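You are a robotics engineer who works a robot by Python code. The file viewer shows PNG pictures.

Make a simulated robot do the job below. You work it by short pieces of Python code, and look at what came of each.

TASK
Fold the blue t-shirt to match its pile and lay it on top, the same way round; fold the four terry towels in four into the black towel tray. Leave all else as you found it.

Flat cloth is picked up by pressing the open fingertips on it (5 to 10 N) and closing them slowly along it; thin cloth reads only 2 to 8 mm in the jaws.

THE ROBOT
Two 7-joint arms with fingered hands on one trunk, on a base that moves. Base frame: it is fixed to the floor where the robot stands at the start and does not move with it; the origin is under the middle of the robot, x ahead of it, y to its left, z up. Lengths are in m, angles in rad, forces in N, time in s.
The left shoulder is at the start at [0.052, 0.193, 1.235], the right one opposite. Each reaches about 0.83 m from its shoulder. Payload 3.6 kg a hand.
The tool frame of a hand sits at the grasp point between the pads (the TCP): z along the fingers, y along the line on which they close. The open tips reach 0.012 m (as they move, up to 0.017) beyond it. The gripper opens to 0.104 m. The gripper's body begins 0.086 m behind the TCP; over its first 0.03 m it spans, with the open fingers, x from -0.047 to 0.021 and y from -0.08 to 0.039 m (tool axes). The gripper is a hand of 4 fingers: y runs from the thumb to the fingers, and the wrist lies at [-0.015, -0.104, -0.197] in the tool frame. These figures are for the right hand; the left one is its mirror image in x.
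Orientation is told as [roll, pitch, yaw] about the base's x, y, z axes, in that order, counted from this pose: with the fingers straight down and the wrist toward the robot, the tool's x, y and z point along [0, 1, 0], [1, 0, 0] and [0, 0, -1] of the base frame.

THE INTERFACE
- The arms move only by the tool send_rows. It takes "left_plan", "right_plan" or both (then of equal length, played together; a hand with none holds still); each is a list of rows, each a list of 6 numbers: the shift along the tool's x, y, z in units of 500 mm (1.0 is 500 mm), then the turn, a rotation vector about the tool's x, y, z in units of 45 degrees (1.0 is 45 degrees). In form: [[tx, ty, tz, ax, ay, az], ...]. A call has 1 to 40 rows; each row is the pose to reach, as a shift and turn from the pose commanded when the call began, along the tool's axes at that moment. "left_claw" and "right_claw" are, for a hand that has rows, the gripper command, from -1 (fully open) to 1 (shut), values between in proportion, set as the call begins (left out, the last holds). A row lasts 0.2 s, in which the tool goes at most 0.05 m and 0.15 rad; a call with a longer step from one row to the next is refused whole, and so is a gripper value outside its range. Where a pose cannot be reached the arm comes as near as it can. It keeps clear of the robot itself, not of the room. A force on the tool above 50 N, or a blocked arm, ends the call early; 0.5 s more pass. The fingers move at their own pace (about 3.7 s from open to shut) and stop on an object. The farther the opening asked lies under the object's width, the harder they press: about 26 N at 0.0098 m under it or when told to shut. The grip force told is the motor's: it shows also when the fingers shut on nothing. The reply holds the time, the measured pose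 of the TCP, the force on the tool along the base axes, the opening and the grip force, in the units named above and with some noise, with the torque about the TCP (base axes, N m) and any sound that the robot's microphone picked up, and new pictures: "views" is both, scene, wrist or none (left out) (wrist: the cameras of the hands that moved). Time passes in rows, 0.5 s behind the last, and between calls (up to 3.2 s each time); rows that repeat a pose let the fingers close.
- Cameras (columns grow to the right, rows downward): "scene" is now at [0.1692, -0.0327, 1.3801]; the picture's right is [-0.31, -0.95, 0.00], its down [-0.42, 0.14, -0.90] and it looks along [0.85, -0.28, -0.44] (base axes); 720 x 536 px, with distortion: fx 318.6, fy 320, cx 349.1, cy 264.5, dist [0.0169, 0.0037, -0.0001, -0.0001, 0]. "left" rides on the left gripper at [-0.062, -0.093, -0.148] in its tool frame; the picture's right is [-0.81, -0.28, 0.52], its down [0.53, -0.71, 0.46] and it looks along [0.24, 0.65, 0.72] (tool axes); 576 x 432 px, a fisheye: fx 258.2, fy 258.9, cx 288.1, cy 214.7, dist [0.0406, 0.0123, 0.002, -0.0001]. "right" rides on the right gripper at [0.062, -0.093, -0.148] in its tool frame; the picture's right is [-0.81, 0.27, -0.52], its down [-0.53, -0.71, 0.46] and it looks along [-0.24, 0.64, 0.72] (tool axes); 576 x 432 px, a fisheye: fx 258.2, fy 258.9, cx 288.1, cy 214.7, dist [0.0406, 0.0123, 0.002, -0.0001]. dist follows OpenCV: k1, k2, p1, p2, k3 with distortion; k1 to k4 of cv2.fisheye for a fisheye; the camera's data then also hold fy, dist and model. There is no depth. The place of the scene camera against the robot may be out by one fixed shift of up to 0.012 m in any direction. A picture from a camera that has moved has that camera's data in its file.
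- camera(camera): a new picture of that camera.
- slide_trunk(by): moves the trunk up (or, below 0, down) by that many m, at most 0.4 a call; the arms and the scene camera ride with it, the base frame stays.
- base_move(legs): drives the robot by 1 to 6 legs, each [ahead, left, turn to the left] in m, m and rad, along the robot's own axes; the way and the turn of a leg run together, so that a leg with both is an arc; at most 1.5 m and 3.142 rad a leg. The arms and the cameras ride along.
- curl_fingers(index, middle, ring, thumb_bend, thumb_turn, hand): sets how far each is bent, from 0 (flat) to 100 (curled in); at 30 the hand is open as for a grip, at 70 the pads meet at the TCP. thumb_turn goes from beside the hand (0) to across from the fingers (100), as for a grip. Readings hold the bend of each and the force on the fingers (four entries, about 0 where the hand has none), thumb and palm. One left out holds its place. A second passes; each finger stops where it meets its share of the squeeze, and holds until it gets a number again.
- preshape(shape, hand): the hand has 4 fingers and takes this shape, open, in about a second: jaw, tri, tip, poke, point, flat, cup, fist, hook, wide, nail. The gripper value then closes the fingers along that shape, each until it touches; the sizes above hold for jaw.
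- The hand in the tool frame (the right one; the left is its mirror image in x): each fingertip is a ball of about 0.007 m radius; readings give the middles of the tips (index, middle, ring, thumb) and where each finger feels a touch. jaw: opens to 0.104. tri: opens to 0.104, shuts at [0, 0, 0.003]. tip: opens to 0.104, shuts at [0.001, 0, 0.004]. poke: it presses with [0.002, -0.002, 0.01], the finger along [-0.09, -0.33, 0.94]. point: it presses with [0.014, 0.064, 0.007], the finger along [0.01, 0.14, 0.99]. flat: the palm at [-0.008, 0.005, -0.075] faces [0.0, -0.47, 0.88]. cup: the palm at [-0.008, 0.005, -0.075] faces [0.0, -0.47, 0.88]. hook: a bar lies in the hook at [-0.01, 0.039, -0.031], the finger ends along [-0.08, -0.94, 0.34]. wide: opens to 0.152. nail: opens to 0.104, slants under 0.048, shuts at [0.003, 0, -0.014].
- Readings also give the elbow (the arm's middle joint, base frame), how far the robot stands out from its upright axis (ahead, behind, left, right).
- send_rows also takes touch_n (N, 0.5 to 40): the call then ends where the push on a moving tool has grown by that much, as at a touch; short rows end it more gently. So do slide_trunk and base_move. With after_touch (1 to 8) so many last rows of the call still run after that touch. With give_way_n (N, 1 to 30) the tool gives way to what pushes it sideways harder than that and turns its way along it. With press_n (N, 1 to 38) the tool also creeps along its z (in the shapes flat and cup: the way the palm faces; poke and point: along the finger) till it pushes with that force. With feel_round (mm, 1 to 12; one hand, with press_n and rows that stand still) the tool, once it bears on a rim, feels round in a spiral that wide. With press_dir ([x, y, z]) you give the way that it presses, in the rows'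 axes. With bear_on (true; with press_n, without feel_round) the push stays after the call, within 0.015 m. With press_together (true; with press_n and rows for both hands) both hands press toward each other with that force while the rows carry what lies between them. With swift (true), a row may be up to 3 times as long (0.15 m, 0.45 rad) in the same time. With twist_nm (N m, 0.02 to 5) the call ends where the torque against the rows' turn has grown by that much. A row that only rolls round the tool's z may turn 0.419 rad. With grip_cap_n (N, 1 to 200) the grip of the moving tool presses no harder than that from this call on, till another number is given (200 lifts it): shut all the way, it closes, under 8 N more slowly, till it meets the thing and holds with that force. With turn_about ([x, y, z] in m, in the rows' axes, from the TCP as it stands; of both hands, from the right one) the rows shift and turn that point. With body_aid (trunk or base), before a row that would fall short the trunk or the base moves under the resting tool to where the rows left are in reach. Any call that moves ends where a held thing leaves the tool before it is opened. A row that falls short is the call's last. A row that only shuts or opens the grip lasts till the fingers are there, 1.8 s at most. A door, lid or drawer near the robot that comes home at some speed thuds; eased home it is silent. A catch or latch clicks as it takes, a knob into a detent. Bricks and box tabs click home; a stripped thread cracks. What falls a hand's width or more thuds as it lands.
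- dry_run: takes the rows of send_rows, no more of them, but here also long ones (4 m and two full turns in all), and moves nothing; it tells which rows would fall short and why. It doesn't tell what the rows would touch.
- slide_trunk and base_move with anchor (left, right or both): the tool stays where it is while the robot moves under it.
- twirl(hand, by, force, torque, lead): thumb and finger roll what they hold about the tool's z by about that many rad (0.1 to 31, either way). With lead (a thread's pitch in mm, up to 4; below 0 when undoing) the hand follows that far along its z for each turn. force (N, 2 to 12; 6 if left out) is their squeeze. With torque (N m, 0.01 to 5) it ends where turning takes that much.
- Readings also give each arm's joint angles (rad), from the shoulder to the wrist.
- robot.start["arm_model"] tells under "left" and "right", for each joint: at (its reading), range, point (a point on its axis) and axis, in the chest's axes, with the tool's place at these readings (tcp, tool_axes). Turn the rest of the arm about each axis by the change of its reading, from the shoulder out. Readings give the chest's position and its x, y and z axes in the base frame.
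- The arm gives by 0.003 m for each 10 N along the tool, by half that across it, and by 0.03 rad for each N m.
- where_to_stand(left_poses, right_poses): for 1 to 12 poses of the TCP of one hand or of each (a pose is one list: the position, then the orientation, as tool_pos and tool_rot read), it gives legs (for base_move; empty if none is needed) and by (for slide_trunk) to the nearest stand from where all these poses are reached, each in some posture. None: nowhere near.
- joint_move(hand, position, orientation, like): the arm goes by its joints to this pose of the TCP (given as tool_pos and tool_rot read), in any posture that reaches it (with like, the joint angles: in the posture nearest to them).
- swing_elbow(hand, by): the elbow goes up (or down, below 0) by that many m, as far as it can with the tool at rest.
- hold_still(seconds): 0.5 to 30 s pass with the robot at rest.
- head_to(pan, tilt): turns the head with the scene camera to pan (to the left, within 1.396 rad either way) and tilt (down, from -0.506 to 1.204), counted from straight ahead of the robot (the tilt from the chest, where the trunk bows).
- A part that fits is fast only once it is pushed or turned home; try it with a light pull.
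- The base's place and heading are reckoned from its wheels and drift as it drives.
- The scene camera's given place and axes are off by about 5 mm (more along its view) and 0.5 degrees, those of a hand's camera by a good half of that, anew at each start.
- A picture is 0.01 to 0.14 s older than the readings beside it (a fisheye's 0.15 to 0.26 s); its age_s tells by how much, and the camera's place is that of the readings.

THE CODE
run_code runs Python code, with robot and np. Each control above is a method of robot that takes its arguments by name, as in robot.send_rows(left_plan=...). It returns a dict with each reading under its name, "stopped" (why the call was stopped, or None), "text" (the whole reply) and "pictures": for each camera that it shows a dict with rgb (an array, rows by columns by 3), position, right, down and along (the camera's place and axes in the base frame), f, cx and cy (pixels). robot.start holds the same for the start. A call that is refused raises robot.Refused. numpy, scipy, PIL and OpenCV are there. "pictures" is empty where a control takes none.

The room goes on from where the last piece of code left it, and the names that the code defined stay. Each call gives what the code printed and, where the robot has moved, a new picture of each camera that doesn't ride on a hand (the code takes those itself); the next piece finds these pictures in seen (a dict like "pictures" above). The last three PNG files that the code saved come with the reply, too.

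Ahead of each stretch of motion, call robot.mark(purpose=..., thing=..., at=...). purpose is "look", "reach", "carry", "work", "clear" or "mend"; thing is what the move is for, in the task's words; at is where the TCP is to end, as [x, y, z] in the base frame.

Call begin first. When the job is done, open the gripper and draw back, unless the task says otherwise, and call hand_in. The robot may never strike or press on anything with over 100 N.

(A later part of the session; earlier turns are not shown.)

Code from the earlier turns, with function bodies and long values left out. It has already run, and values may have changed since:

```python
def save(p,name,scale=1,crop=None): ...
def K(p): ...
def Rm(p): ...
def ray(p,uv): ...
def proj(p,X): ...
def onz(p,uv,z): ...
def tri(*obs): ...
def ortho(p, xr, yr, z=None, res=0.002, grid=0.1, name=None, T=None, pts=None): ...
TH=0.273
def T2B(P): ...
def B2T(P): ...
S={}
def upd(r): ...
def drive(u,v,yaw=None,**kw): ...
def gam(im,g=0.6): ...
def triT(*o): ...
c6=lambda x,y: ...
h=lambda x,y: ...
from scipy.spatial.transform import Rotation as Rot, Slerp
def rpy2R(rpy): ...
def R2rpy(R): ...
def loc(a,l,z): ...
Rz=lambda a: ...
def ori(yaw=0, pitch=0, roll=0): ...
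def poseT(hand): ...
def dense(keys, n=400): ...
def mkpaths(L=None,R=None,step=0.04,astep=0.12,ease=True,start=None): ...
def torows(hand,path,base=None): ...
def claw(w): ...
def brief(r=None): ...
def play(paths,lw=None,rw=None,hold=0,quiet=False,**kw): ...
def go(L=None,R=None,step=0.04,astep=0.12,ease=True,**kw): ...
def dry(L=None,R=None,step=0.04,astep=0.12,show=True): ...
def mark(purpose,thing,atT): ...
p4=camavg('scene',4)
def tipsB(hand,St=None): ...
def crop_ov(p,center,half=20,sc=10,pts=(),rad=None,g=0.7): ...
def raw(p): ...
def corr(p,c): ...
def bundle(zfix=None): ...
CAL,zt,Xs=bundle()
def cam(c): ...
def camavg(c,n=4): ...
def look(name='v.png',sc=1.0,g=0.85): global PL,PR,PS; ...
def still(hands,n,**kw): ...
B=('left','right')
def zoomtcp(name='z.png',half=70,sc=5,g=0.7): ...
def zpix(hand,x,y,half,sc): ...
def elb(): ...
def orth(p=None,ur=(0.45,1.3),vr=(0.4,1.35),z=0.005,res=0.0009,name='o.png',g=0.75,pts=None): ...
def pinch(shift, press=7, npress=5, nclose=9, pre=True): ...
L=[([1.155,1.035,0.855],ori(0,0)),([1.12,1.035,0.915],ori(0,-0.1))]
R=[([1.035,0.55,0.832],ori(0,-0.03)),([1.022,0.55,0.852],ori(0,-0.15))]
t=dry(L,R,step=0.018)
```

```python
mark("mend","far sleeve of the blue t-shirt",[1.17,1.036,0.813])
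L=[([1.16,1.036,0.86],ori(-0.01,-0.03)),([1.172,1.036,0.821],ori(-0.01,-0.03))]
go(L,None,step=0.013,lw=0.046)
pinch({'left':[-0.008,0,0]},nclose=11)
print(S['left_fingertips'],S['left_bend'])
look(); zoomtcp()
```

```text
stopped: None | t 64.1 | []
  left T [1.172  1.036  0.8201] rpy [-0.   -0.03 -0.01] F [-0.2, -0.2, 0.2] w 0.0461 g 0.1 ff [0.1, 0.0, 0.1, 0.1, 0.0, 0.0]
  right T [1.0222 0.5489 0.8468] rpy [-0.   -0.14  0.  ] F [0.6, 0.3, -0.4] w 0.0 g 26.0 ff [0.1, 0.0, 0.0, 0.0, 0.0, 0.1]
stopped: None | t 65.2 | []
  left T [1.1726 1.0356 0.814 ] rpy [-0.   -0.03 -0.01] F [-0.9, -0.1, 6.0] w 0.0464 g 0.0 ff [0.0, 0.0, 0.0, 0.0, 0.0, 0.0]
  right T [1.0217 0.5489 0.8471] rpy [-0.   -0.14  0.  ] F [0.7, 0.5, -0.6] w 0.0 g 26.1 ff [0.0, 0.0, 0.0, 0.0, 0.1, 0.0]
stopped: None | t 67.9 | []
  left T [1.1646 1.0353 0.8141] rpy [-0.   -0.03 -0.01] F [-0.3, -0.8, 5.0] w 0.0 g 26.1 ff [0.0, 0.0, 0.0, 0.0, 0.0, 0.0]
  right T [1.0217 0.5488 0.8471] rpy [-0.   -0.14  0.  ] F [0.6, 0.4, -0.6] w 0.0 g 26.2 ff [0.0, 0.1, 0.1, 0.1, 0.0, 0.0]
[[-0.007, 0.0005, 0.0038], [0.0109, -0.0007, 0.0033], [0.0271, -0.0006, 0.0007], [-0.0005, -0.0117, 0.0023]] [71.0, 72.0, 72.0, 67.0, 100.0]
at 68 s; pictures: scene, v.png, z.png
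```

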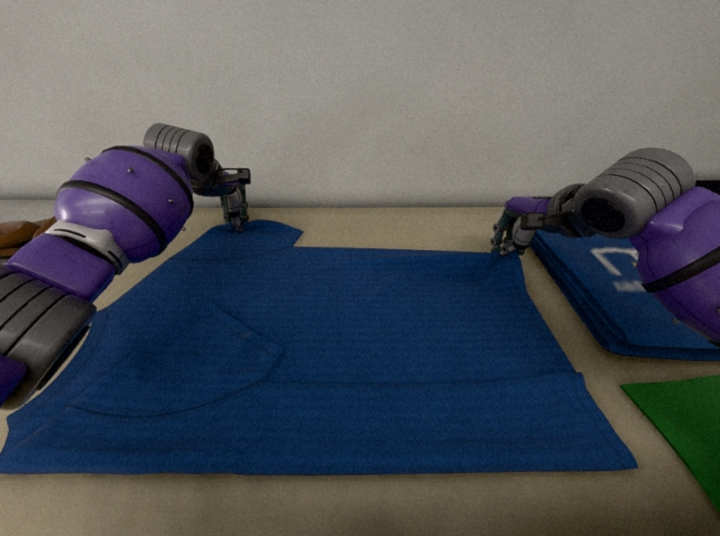

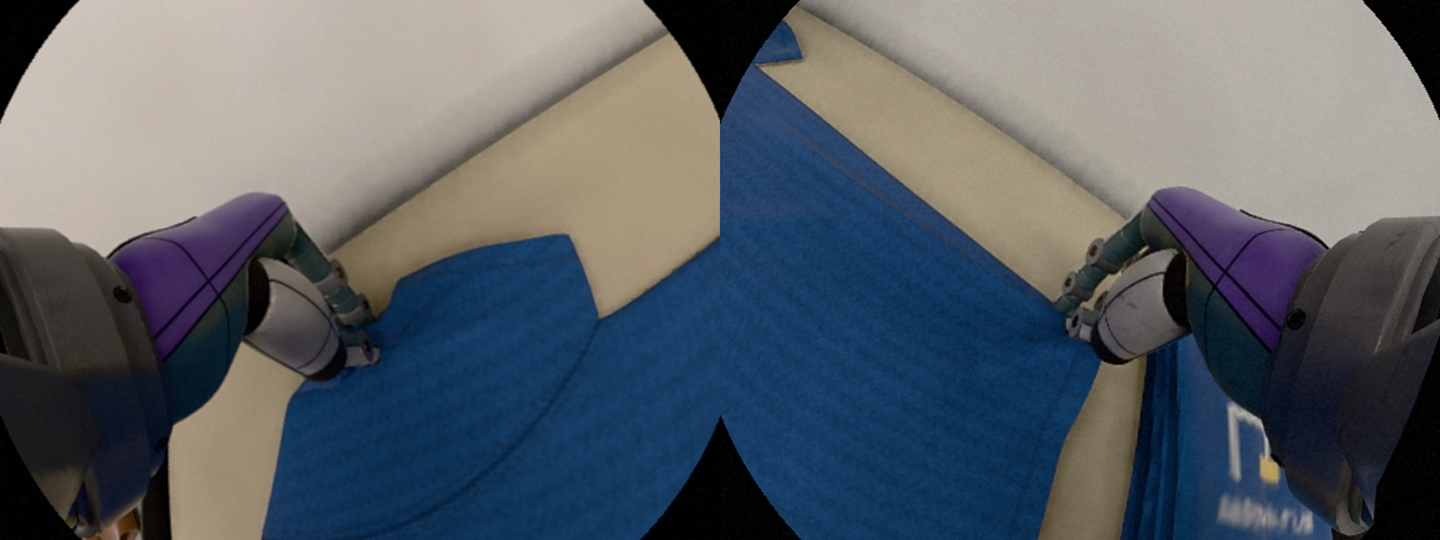

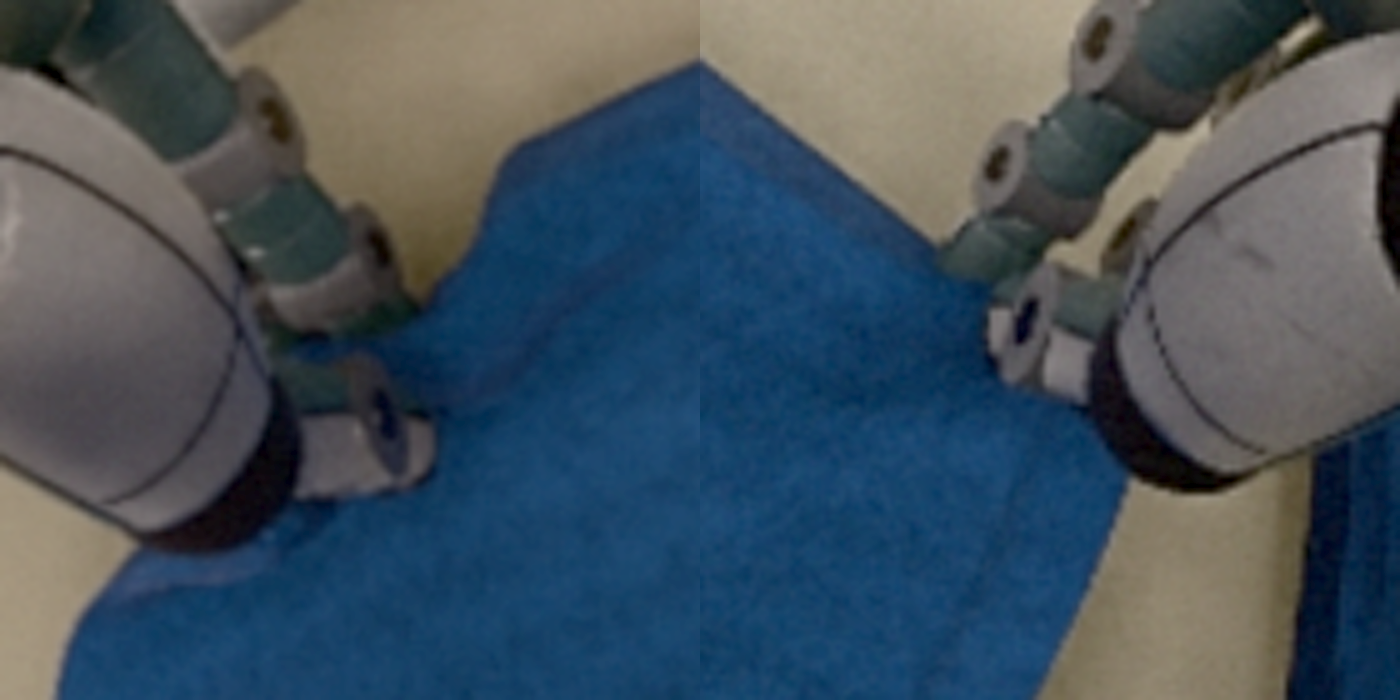

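```python
orth(name='o0.png')
mark("work","fold the far side of the blue t-shirt over",[0.83,1.035,0.84])
L=[([1.158,1.035,0.855],ori(0,-0.03)),([1.12,1.035,0.915],ori(0,-0.1))]
go(L,None,step=0.018); elb()
look(); zoomtcp()
```

```text
stopped: None | t 70.2 | []
  left T [1.1202 1.0361 0.9107] rpy [ 0.   -0.09  0.  ] F [-0.1, -0.7, -0.3] w 0.0 g 26.3 ff [0.0, 0.0, 0.0, 0.0, 0.1, 0.1]
  right T [1.0222 0.5489 0.8468] rpy [-0.   -0.14  0.  ] F [0.4, 0.4, -0.5] w 0.0 g 25.9 ff [0.0, 0.0, 0.0, 0.0, 0.0, 0.0]
  elbows T [0.7534 1.1442 0.976 ] [0.6471 0.3972 0.954 ]
at 70 s; pictures: scene, o0.png, v.png, z.png
```

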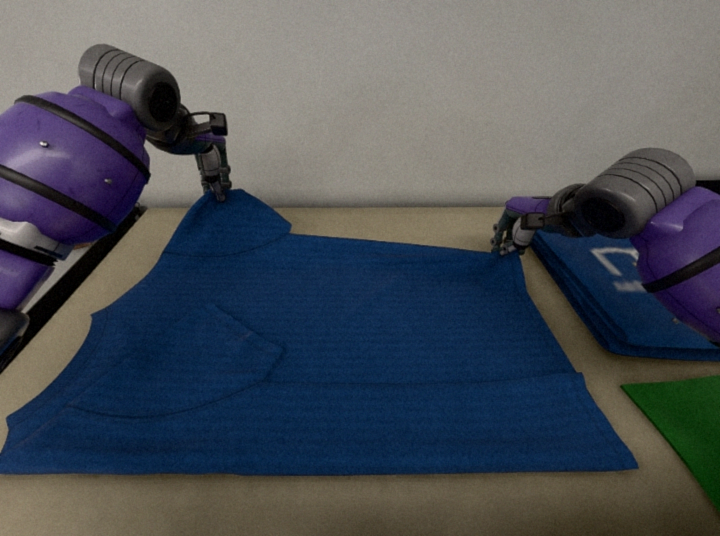

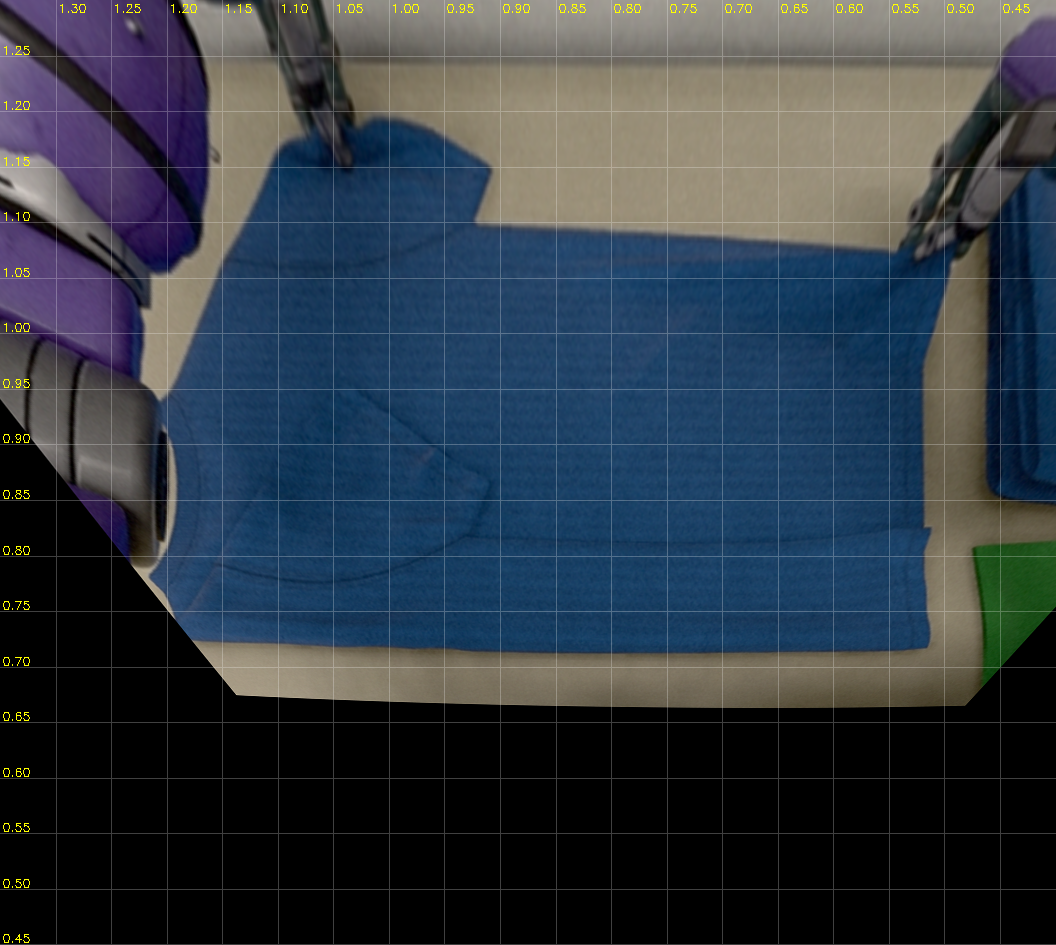

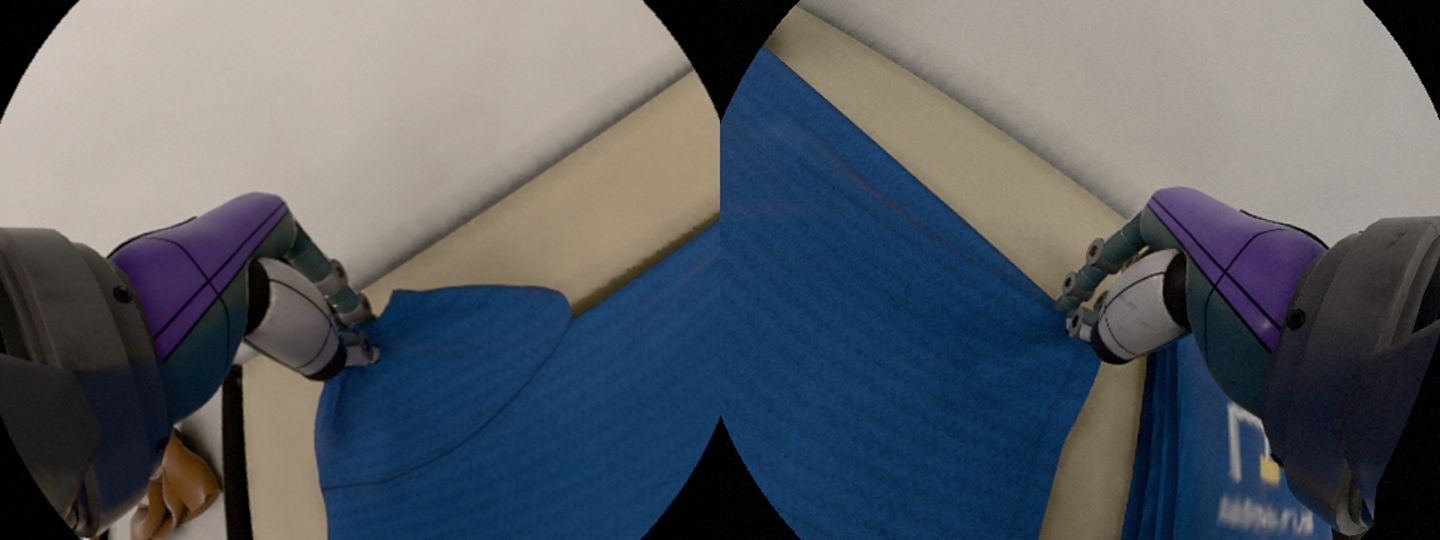

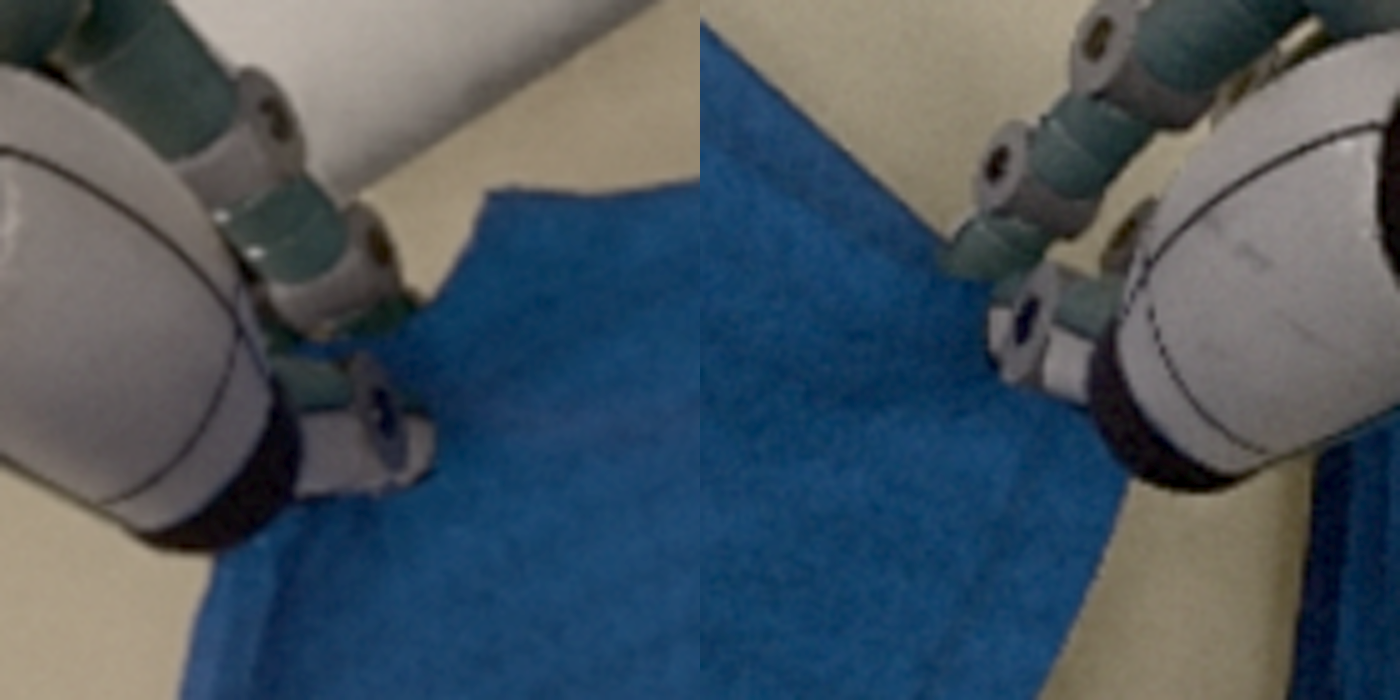

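```python
L=[([1.075,1.035,0.945],ori(0,-0.17)),([1.02,1.035,0.958],ori(0,-0.25))]
R=[([1.008,0.55,0.858],ori(0,-0.24)),([0.993,0.55,0.861],ori(0,-0.33))]
t=dry(L,R,step=0.02)
if 'every row' in t:
    go(L,R,step=0.02); elb()
    r=upd(robot.slide_trunk(by=0.15,anchor='both')); brief(r); elb()
    print(S['chest position'],S['head pan, tilt'])
    L=[([0.94,1.035,0.945],ori(0,-0.35)),([0.875,1.035,0.9],ori(0,-0.45)),([0.845,1.035,0.84],ori(0,-0.5))]
    R=[([0.97,0.55,0.858],ori(0,-0.45)),([0.952,0.55,0.848],ori(0,-0.55)),([0.942,0.55,0.83],ori(0,-0.6))]
    t=dry(L,R,step=0.02)
```

```text
7 rows: every row is in reach
stopped: None | t 72.2 | []
  left T [1.0192 1.0349 0.9576] rpy [ 0.   -0.25  0.  ] F [-0.2, -0.8, 0.2] w 0.0 g 26.0 ff [0.0, 0.0, 0.0, 0.0, 0.1, 0.0]
  right T [0.9927 0.5498 0.8611] rpy [ 0.   -0.33 -0.  ] F [0.4, 0.1, -0.4] w 0.0 g 26.1 ff [0.1, 0.1, 0.0, 0.0, 0.0, 0.1]
  elbows T [0.6977 1.2086 0.952 ] [0.599  0.3702 0.955 ]
stopped: None | t 75.2 | []
  left T [1.0197 1.0345 0.9561] rpy [ 0.   -0.25 -0.  ] F [-0.3, -1.2, 0.0] w 0.0 g 25.7 ff [0.0, 0.1, 0.0, 0.0, 0.0, 0.0]
  right T [0.9926 0.5501 0.8593] rpy [ 0.01 -0.33 -0.  ] F [0.2, 0.4, -0.3] w 0.0 g 26.2 ff [0.1, 0.0, 0.1, 0.1, 0.0, 0.0]
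  elbows T [0.6315 1.2022 1.055 ] [0.5731 0.4076 1.052 ]
[0.1963, 0.9104, 1.2423] [-0.002, 0.723]
13 rows: every row is in reach
at 76 s; pictures: scene
```

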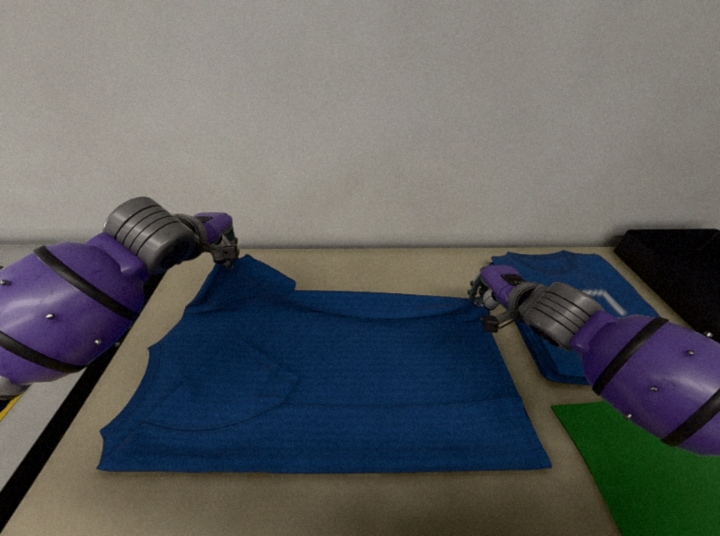

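```python
go(L,R,step=0.02); elb()
look(); orth()
```

```text
stopped: None | t 79.3 | []
  left T [0.8447 1.0349 0.8418] rpy [-0.01 -0.49  0.  ] F [-0.6, -1.6, 1.0] w 0.0 g 25.6 ff [0.0, 0.0, 0.0, 0.1, 0.0, 0.0]
  right T [0.9428 0.5499 0.8314] rpy [-0.01 -0.6   0.01] F [0.5, 0.3, -0.2] w 0.0 g 25.8 ff [0.0, 0.0, 0.1, 0.1, 0.1, 0.1]
  elbows T [0.4458 1.2397 1.016 ] [0.4821 0.431  0.996 ]
at 80 s; pictures: scene, v.png, o.png
```

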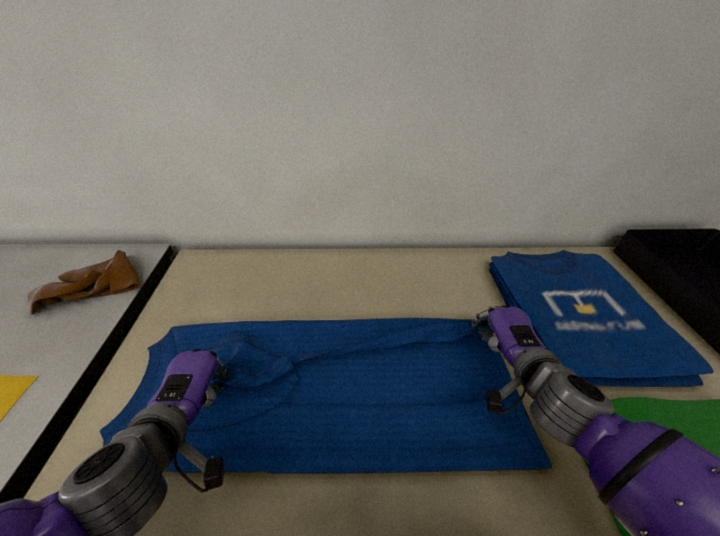

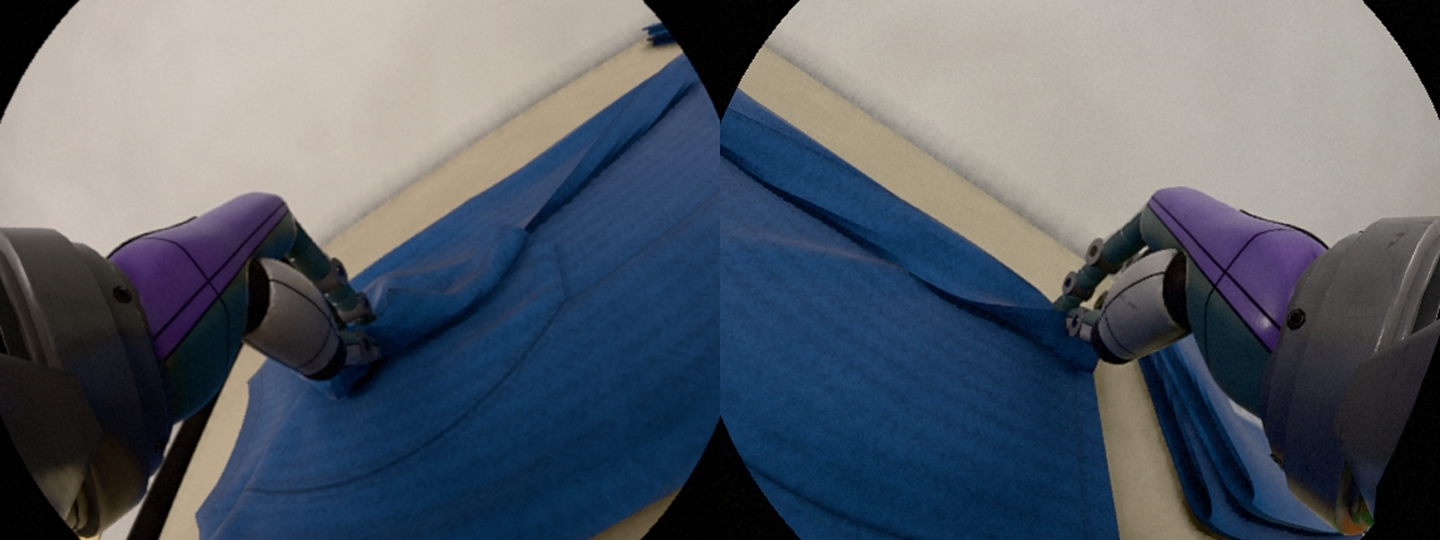

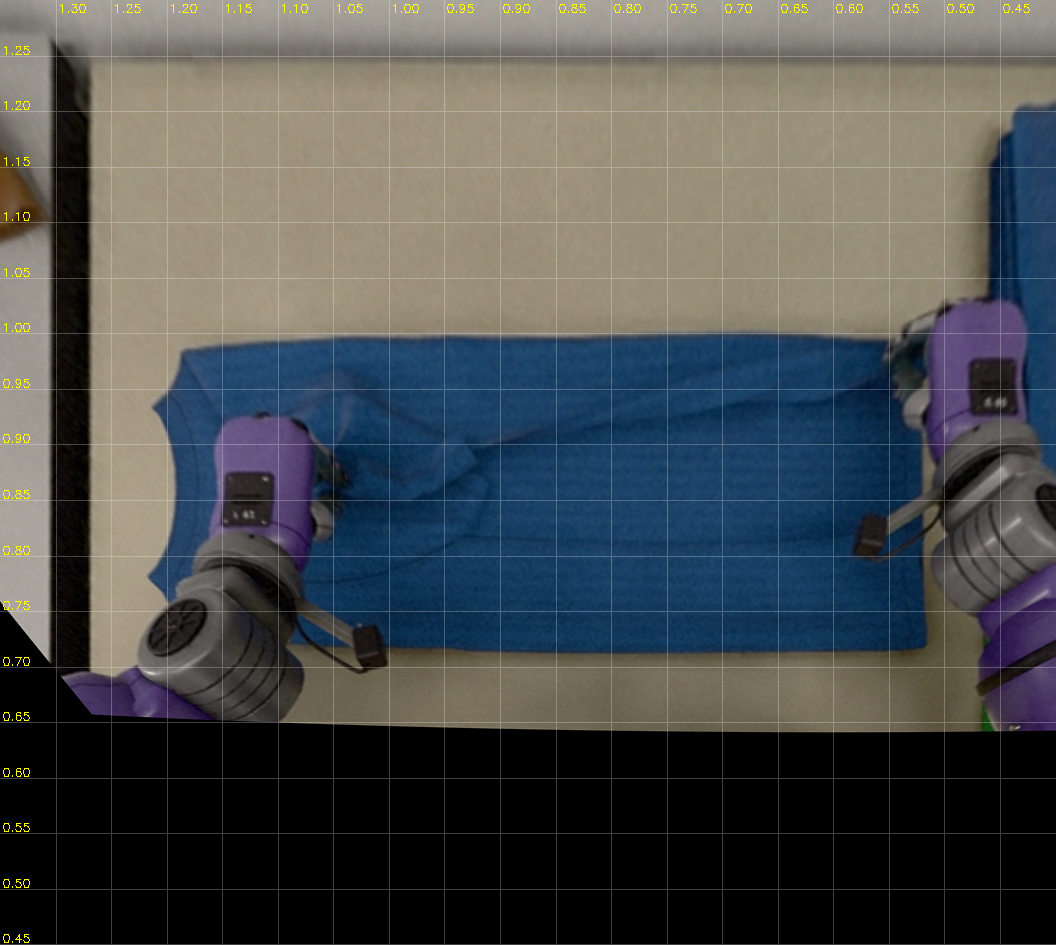

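```python
mark("clear","the blue t-shirt",[0.86,1.035,0.86])
pL,RL=poseT('left');pR,RR=poseT('right')
pa=mkpaths([([0.842,1.035,0.855],ori(0,-0.25)),([0.862,1.03,0.858],ori(0,0.15))],[([0.945,0.552,0.847],ori(0,-0.3)),([0.968,0.565,0.848],ori(0,0.15))],step=0.012)
pa={'left':[(pL,RL)]*4+pa['left'],'right':[(pR,RR)]*4+pa['right']}
r=play(pa,lw=0.04,rw=0.04); elb()
look(); zoomtcp(half=100,sc=3.5); orth(z=0.012)
```

```text
stopped: None | t 83.3 | []
  left T [0.8623 1.0301 0.8581] rpy [0.   0.14 0.  ] F [0.0, 0.1, -0.1] w 0.0396 g 0.0 ff [0.1, 0.0, 0.1, 0.0, 0.0, 0.0]
  right T [0.9673 0.5645 0.8478] rpy [ 0.    0.15 -0.  ] F [0.1, 0.3, 0.2] w 0.0418 g 0.1 ff [0.0, 0.0, 0.0, 0.0, 0.0, 0.0]
  elbows T [0.5678 1.2305 1.036 ] [0.6286 0.4315 1.073 ]
at 83 s; pictures: scene, v.png, z.png, o.png
```

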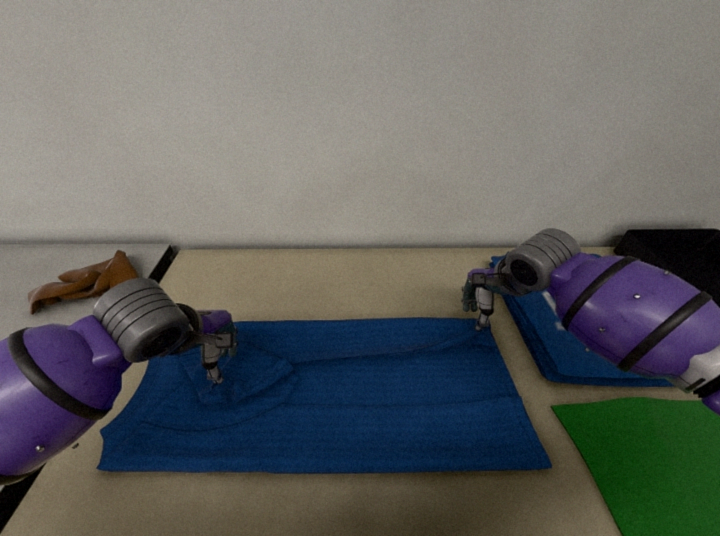

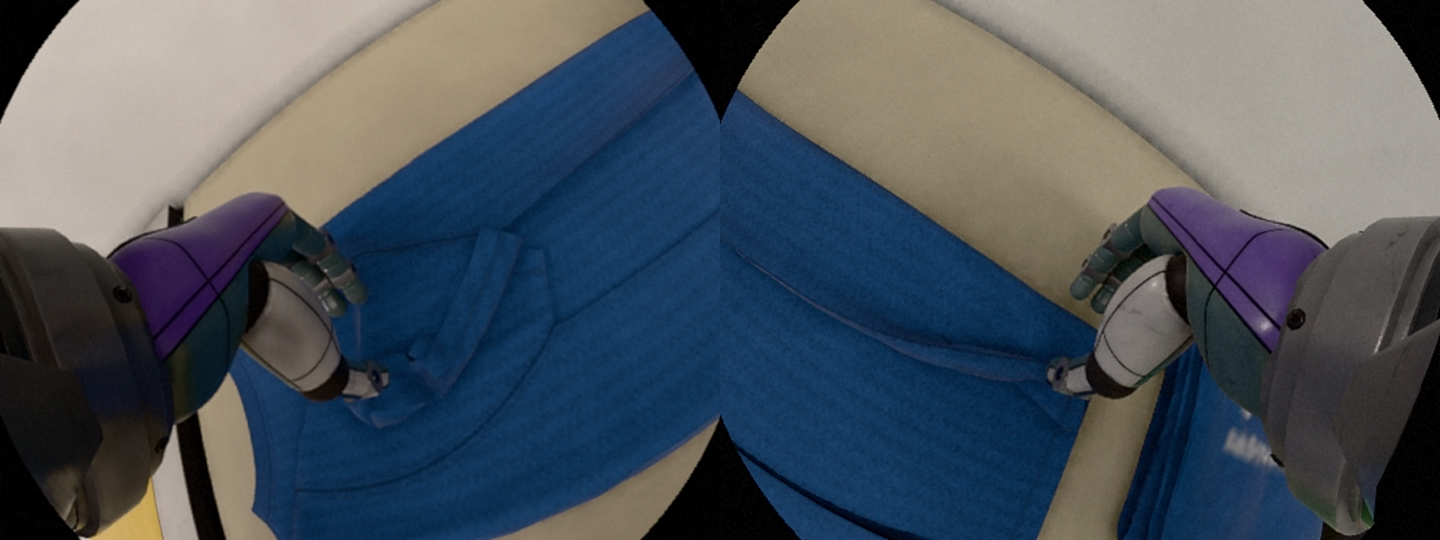

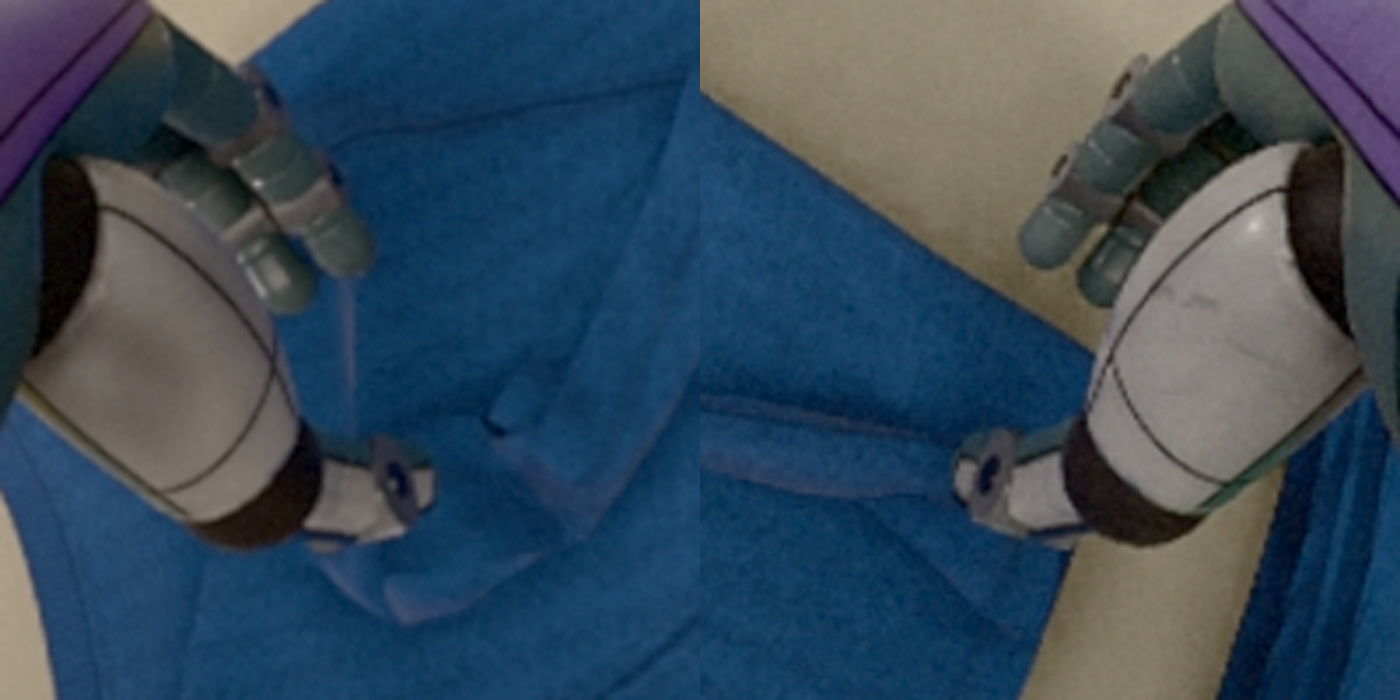

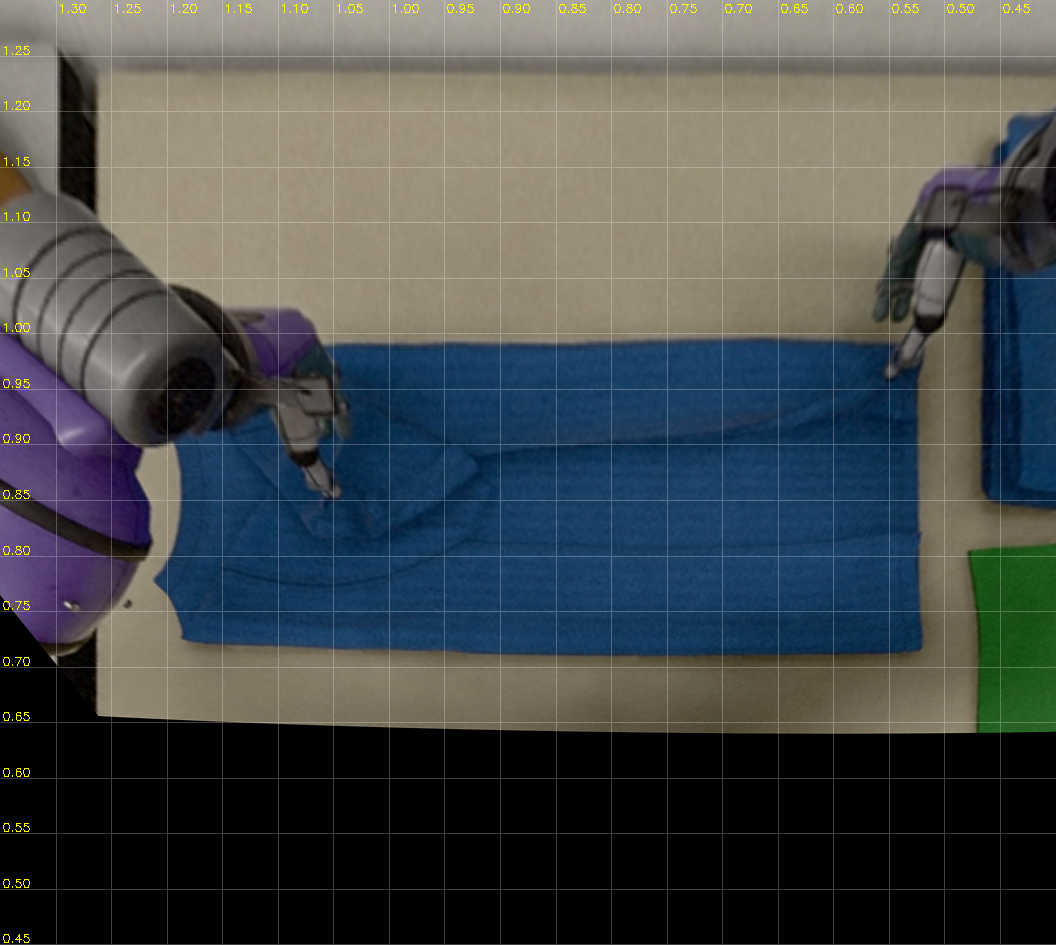

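```python
mark("work","smooth the folded side of the blue t-shirt",[0.73,1.01,0.87])
L=[([0.865,1.018,0.837],ori(0,0.15)),([0.83,1.013,0.834],ori(0,0.15)),([0.745,1.005,0.833],ori(0,0.15)),([0.73,1.01,0.875],ori(0,0.1))]
R=[([0.95,0.575,0.831],ori(0,0.15)),([0.92,0.572,0.828],ori(0,0.15)),([0.845,0.562,0.827],ori(0,0.15)),([0.83,0.565,0.875],ori(0,0.1))]
t=dry(L,R,step=0.016)
if 'every row' in t:
    go(L,R,step=0.016); elb()
    look(); orth(z=0.01)
```

```text
14 rows: every row is in reach
stopped: None | t 86.5 | []
  left T [0.7299 1.0098 0.8752] rpy [-0.   0.1 -0. ] F [0.0, 0.0, -0.3] w 0.0396 g 0.1 ff [0.1, 0.0, 0.1, 0.0, 0.0, 0.0]
  right T [0.8298 0.5653 0.8752] rpy [-0.    0.1   0.01] F [0.3, 0.1, -0.3] w 0.0418 g 0.1 ff [0.0, 0.0, 0.0, 0.0, 0.0, 0.1]
  elbows T [0.4955 1.2725 1.061 ] [0.5341 0.3572 1.11  ]
at 87 s; pictures: scene, v.png, o.png
```

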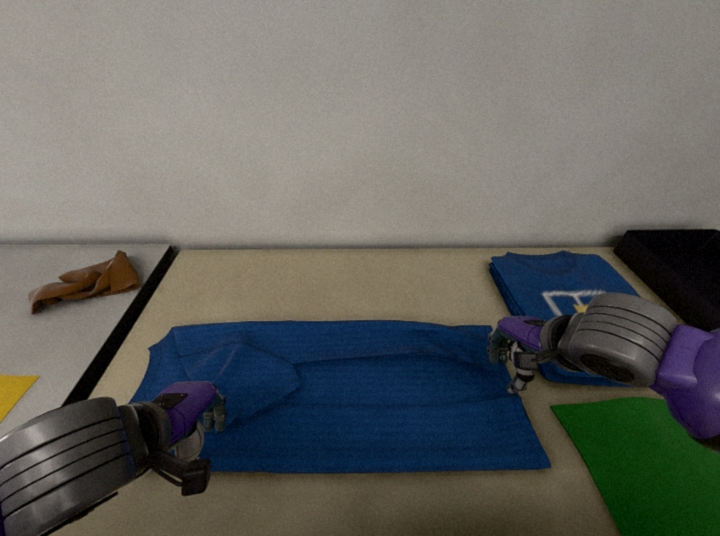

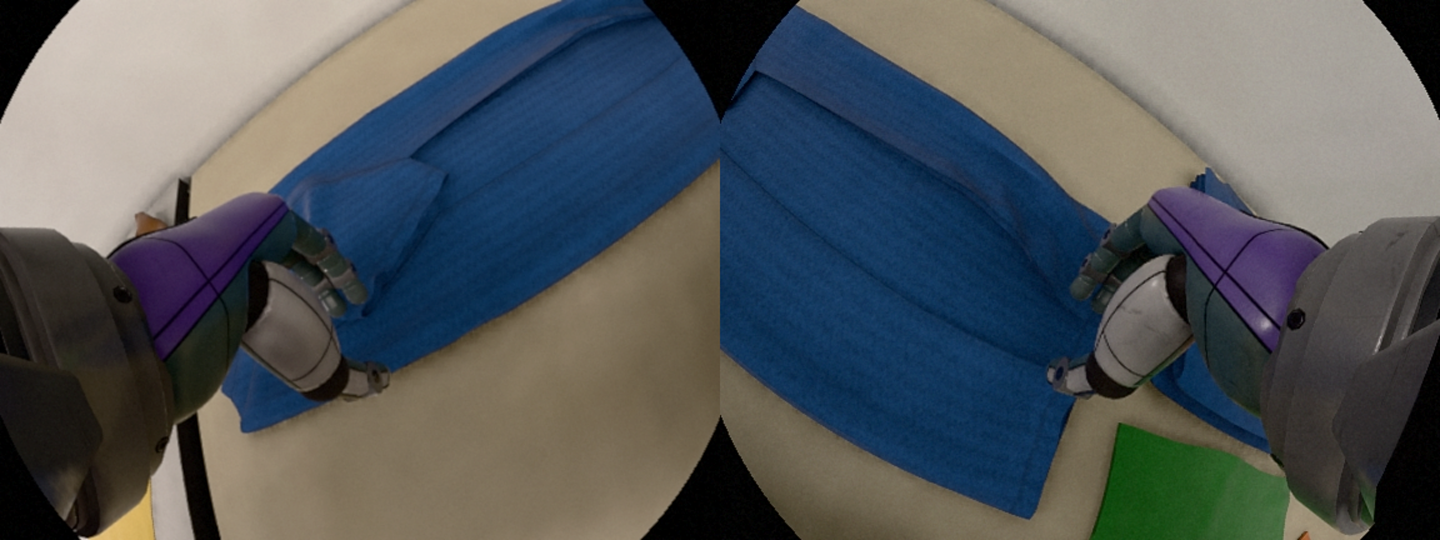

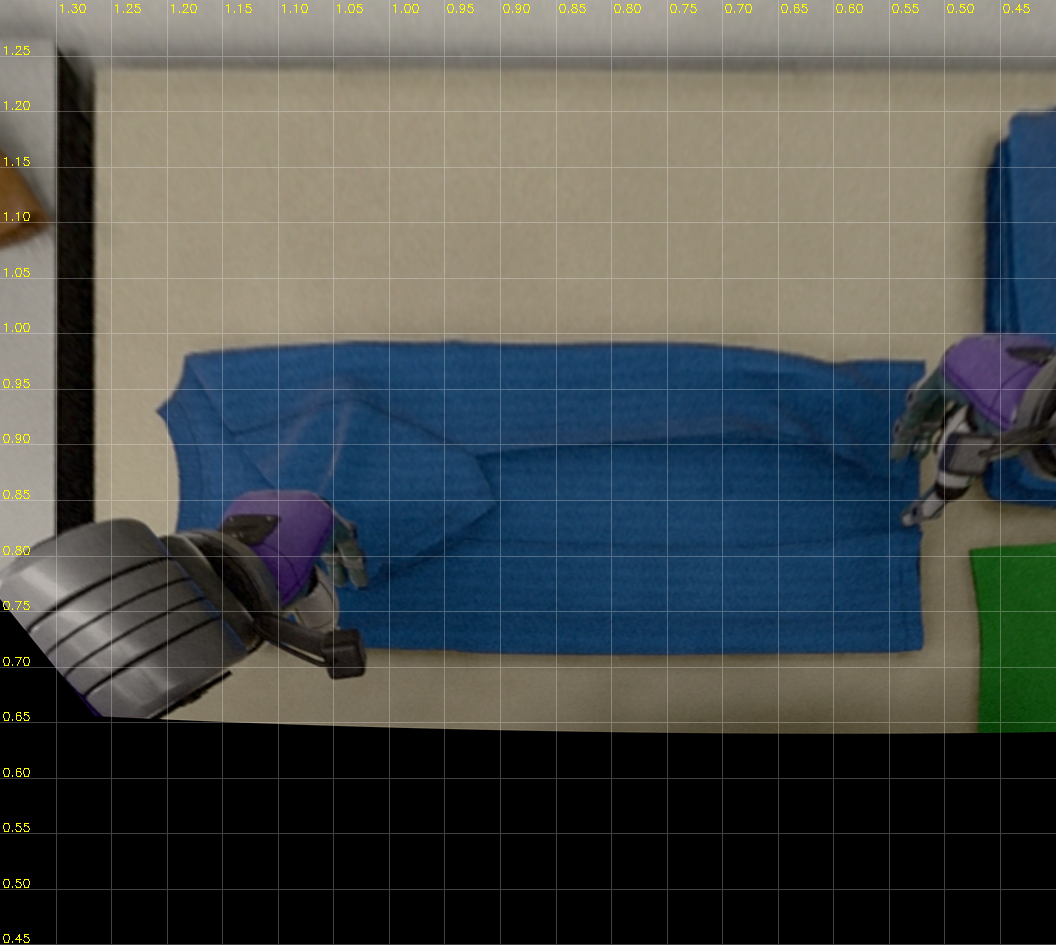

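```python
AM=robot.start['arm_model']
def fk(hand,q):
    m=AM[hand]; R=np.eye(3); t=np.zeros(3); pts=[];axs=[]
    for i in range(7):
        a=np.array(m['axis'][i]); a=a/np.linalg.norm(a); p=np.array(m['point'][i])
        pts.append(R@p+t); axs.append(R@a)
        Ri=Rot.from_rotvec(a*(q[i]-m['at'][i])).as_matrix()
        t=t+R@(p-Ri@p); R=R@Ri
    return R@np.array(m['tcp'])+t, R@np.array(m['tool_axes']).T, np.array(pts), np.array(axs)
def chestT(bu,bv,hd,trunk=0):
    xx=np.interp(trunk,[-0.3,-0.15,0,0.07],[0.095,0.069,0.0386,0.024]); pit=np.interp(trunk,[-0.3,-0.15,0,0.07],[0.8,0.586,0.375,0.277])
    return np.array([bu,bv,0])+Rz(hd)@np.array([xx,0,1.2427+trunk]), Rz(hd)@Rot.from_euler('y',pit).as_matrix()
def ik(hand,P,Rr,ch,q0,it=60):
    c,Rc=ch; Pl=Rc.T@(np.array(P)-c); Rl=Rc.T@Rr; q=np.array(q0,float); lim=np.array(AM[hand]['range'])
    for k in range(it):
        p,R,pts,axs=fk(hand,q)
        e=np.r_[Pl-p,0.3*Rot.from_matrix(Rl@R.T).as_rotvec()]
        if np.linalg.norm(e)<3e-4: break
        J=np.r_[np.cross(axs,p-pts).T,0.3*axs.T]
        dq=J.T@np.linalg.solve(J@J.T+1e-4*np.eye(6),e)
        fr=~(((q<=lim[:,0]+0.021)&(dq<0))|((q>=lim[:,1]-0.021)&(dq>0)))
        if not fr.all():
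            J2=J*fr; dq=J2.T@np.linalg.solve(J2@J2.T+1e-4*np.eye(6),e)
        dq*=min(1,0.3/max(abs(dq).max(),1e-9))
        q=np.clip(q+dq,lim[:,0]+0.02,lim[:,1]-0.02)
    return q,np.linalg.norm(e),(pts@Rc.T+c)
def segd(a,b,c,d):
    t=np.linspace(0,1,12)[:,None]; A=a+(b-a)*t; C=c+(d-c)*t
    return np.linalg.norm(A[:,None]-C[None],axis=2).min()
def caps(hand,P,Rr,pts):
    sx=1 if hand=='right' else -1
    T=lambda x,y,z: np.array(P)+Rr@np.array([sx*x,y,z])
    return [(pts[1],pts[3],0.06),(pts[3],pts[5],0.065),(pts[5],pts[5],0.075),(pts[5],T(-0.012,-0.02,-0.09),0.045),(T(-0.012,-0.02,-0.09),T(-0.01,0,-0.01),0.035),(T(0.062,-0.093,-0.148),T(0.062,-0.093,-0.148),0.022)]
def clear(c1,c2): return min(segd(a,b,c,d)-r-s for a,b,r in c1 for c,d,s in c2)
def test(stand,L,R,q0=None,trunk=0,show=True):
    ch=chestT(*stand,trunk); out={}
    for hand,(P,Rr) in (('left',L),('right',R)):
        q,e,pts=ik(hand,P,Rr,ch,(q0 or {}).get(hand,S[hand+'_joint angles'])); out[hand]=(q,e,pts,caps(hand,P,Rr,pts))
    cl=clear(out['left'][3],out['right'][3])
    if show: print(np.round(stand,2),'err %.3f %.3f'%(out['left'][1],out['right'][1]),'clear %.3f'%cl,'qL',np.round(out['left'][0],1),'qR',np.round(out['right'][0],1),'elb z %.2f %.2f'%(out['left'][2][3][2],out['right'][2][3][2]))
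    return out
def standT():
    x,y,hd=S['robot x, y, heading']; u,v,_=B2T([x,y,0]); return (u,v,hd-TH)
o=test(standT(),poseT('left'),poseT('right')); print(S['left_joint angles'],S['right_joint angles'],o['left'][2][3],o['right'][2][3]); elb()
d=np.radians
for st in [(0.34,0.68,d(-30)),(0.33,0.72,d(-35)),(0.31,0.78,d(-45)),(0.31,0.72,d(-45)),(0.29,0.8,d(-60)),(0.38,0.62,d(-15))]:
    test(st,([0.935,0.55,0.815],ori(d(-105))),([0.755,0.55,0.815],ori(d(-70))))
print(B2T(onz(corr(p4,CAL['scene']),[(235,457),(222,412)],0.0)))
```

```text
[ 0.4   0.82 -0.02] err 0.007 0.000 clear 0.265 qL [ 0.4  1.  -0.6  2.5  0.3 -1.5  1.1] qR [ 0.8  1.1 -0.8  2.1  0.6 -1.2  0.9] elb z 1.05 1.11
[0.45, 1.023, -0.661, 2.501, 0.328, -1.454, 1.094] [0.852, 1.129, -0.838, 2.124, 0.649, -1.173, 0.918] [0.4956 1.2686 1.0539] [0.5358 0.3545 1.1101]
  elbows T [0.4955 1.2725 1.061 ] [0.5341 0.3572 1.11  ]
[ 0.34  0.68 -0.52] err 0.000 0.000 clear 0.038 qL [ 1.3  0.5 -0.9  0.9  1.6 -1.1 -1.3] qR [ 0.9 -0.2 -1.2  1.4 -0.2 -1.9  1.7] elb z 1.08 0.98
[ 0.33  0.72 -0.61] err 0.000 0.000 clear 0.041 qL [ 1.3  0.5 -0.9  0.8  1.6 -1.1 -1.3] qR [ 1.  -0.2 -1.2  1.4 -0.2 -1.9  1.7] elb z 1.08 0.99
[ 0.31  0.78 -0.79] err 0.000 0.000 clear 0.040 qL [ 1.3  0.6 -0.8  0.7  1.6 -1.1 -1.3] qR [ 1.1 -0.3 -1.2  1.1 -0.1 -1.7  1.6] elb z 1.09 1.02
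[ 0.31  0.72 -0.79] err 0.000 0.000 clear 0.043 qL [ 1.2  0.8 -0.8  0.9  1.7 -1.1 -1.3] qR [ 1.1 -0.4 -1.3  1.1 -0.  -1.7  1.7] elb z 1.08 1.03
[ 0.29  0.8  -1.05] err 0.000 0.090 clear 0.060 qL [ 1.1  0.9 -0.7  0.8  1.7 -1.1 -1.3] qR [ 1.4 -0.4 -1.8  1.   0.5 -1.5  1.8] elb z 1.09 1.05
[ 0.38  0.62 -0.26] err 0.000 0.000 clear 0.032 qL [ 1.3  0.4 -1.1  1.   1.6 -1.2 -1.3] qR [ 0.5 -0.2 -0.8  1.7 -0.8 -2.   1.5] elb z 1.07 0.94
[[0.52   1.2276 0.    ]
 [0.6692 1.3086 0.    ]]
at 87 s; pictures: none, as the robot has not moved
```

```python
L=[([0.755,0.72,0.895],ori(d(-55),0.03)),([0.76,0.565,0.86],ori(d(-88),-0.03)),([0.76,0.557,0.83],ori(d(-90),-0.03))]
R=[([0.91,0.555,0.89],ori(d(55),0.03)),([0.924,0.557,0.86],ori(d(88),-0.03)),([0.924,0.557,0.83],ori(d(90),-0.03))]
def sim(L,R,stand=None,trunk=0,q0=None,start=None,step=0.04,astep=0.12,show=True):
    pa=mkpaths(L,R,step,astep,start=start); n=len(next(iter(pa.values())))
    for hd_ in B:
        if hd_ not in pa: pa[hd_]=[poseT(hd_) if start is None else start[hd_]]*n
    stand=standT() if stand is None else stand
    q=dict(q0) if q0 else {hd_:S[hd_+'_joint angles'] for hd_ in B}; ez=[];cl=[];er=[]
    for a,b in zip(pa['left'],pa['right']):
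        o=test(stand,a,b,q,trunk,False); q={k:o[k][0] for k in B}
        ez.append([o[k][2][3][2] for k in B]); cl.append(clear(o['left'][3],o['right'][3])); er.append([o[k][1] for k in B])
    if show: print('sim: max err',np.max(er,0),'min clear %.3f'%min(cl),'min elbow z',np.min(ez,0),'q end',np.round(q['left'],1),np.round(q['right'],1))
    return q
sim(L,R)
t=dry(L,R)
if 'every row' in t:
    mark("reach","hem corners of the blue t-shirt",[0.76,0.557,0.83])
    go(L,R,lw=0.045,rw=0.045); elb()
    look(); orth(z=0.008)
```

```text
sim: max err [0.0072 0.    ] min clear 0.080 min elbow z [0.9758 1.0871] q end [ 1.1 -0.2 -1.2  1.3  0.9 -1.  -0.4] [ 1.2  0.7 -0.9  1.   1.8 -1.4 -1.6]
15 rows: every row is in reach
stopped: None | t 90.1 | []
  left T [0.7604 0.5574 0.8294] rpy [-0.   -0.03 -1.57] F [-0.2, -0.3, 0.0] w 0.0443 g 0.1 ff [0.0, 0.1, 0.0, 0.1, 0.0, 0.0]
  right T [0.9248 0.5565 0.8302] rpy [-0.01 -0.03  1.56] F [0.0, 0.2, -0.1] w 0.045 g 0.0 ff [0.1, 0.0, 0.1, 0.0, 0.0, 0.0]
  elbows T [0.701 0.946 1.055] [0.6557 0.4467 1.088 ]
at 90 s; pictures: scene, v.png, o.png
```

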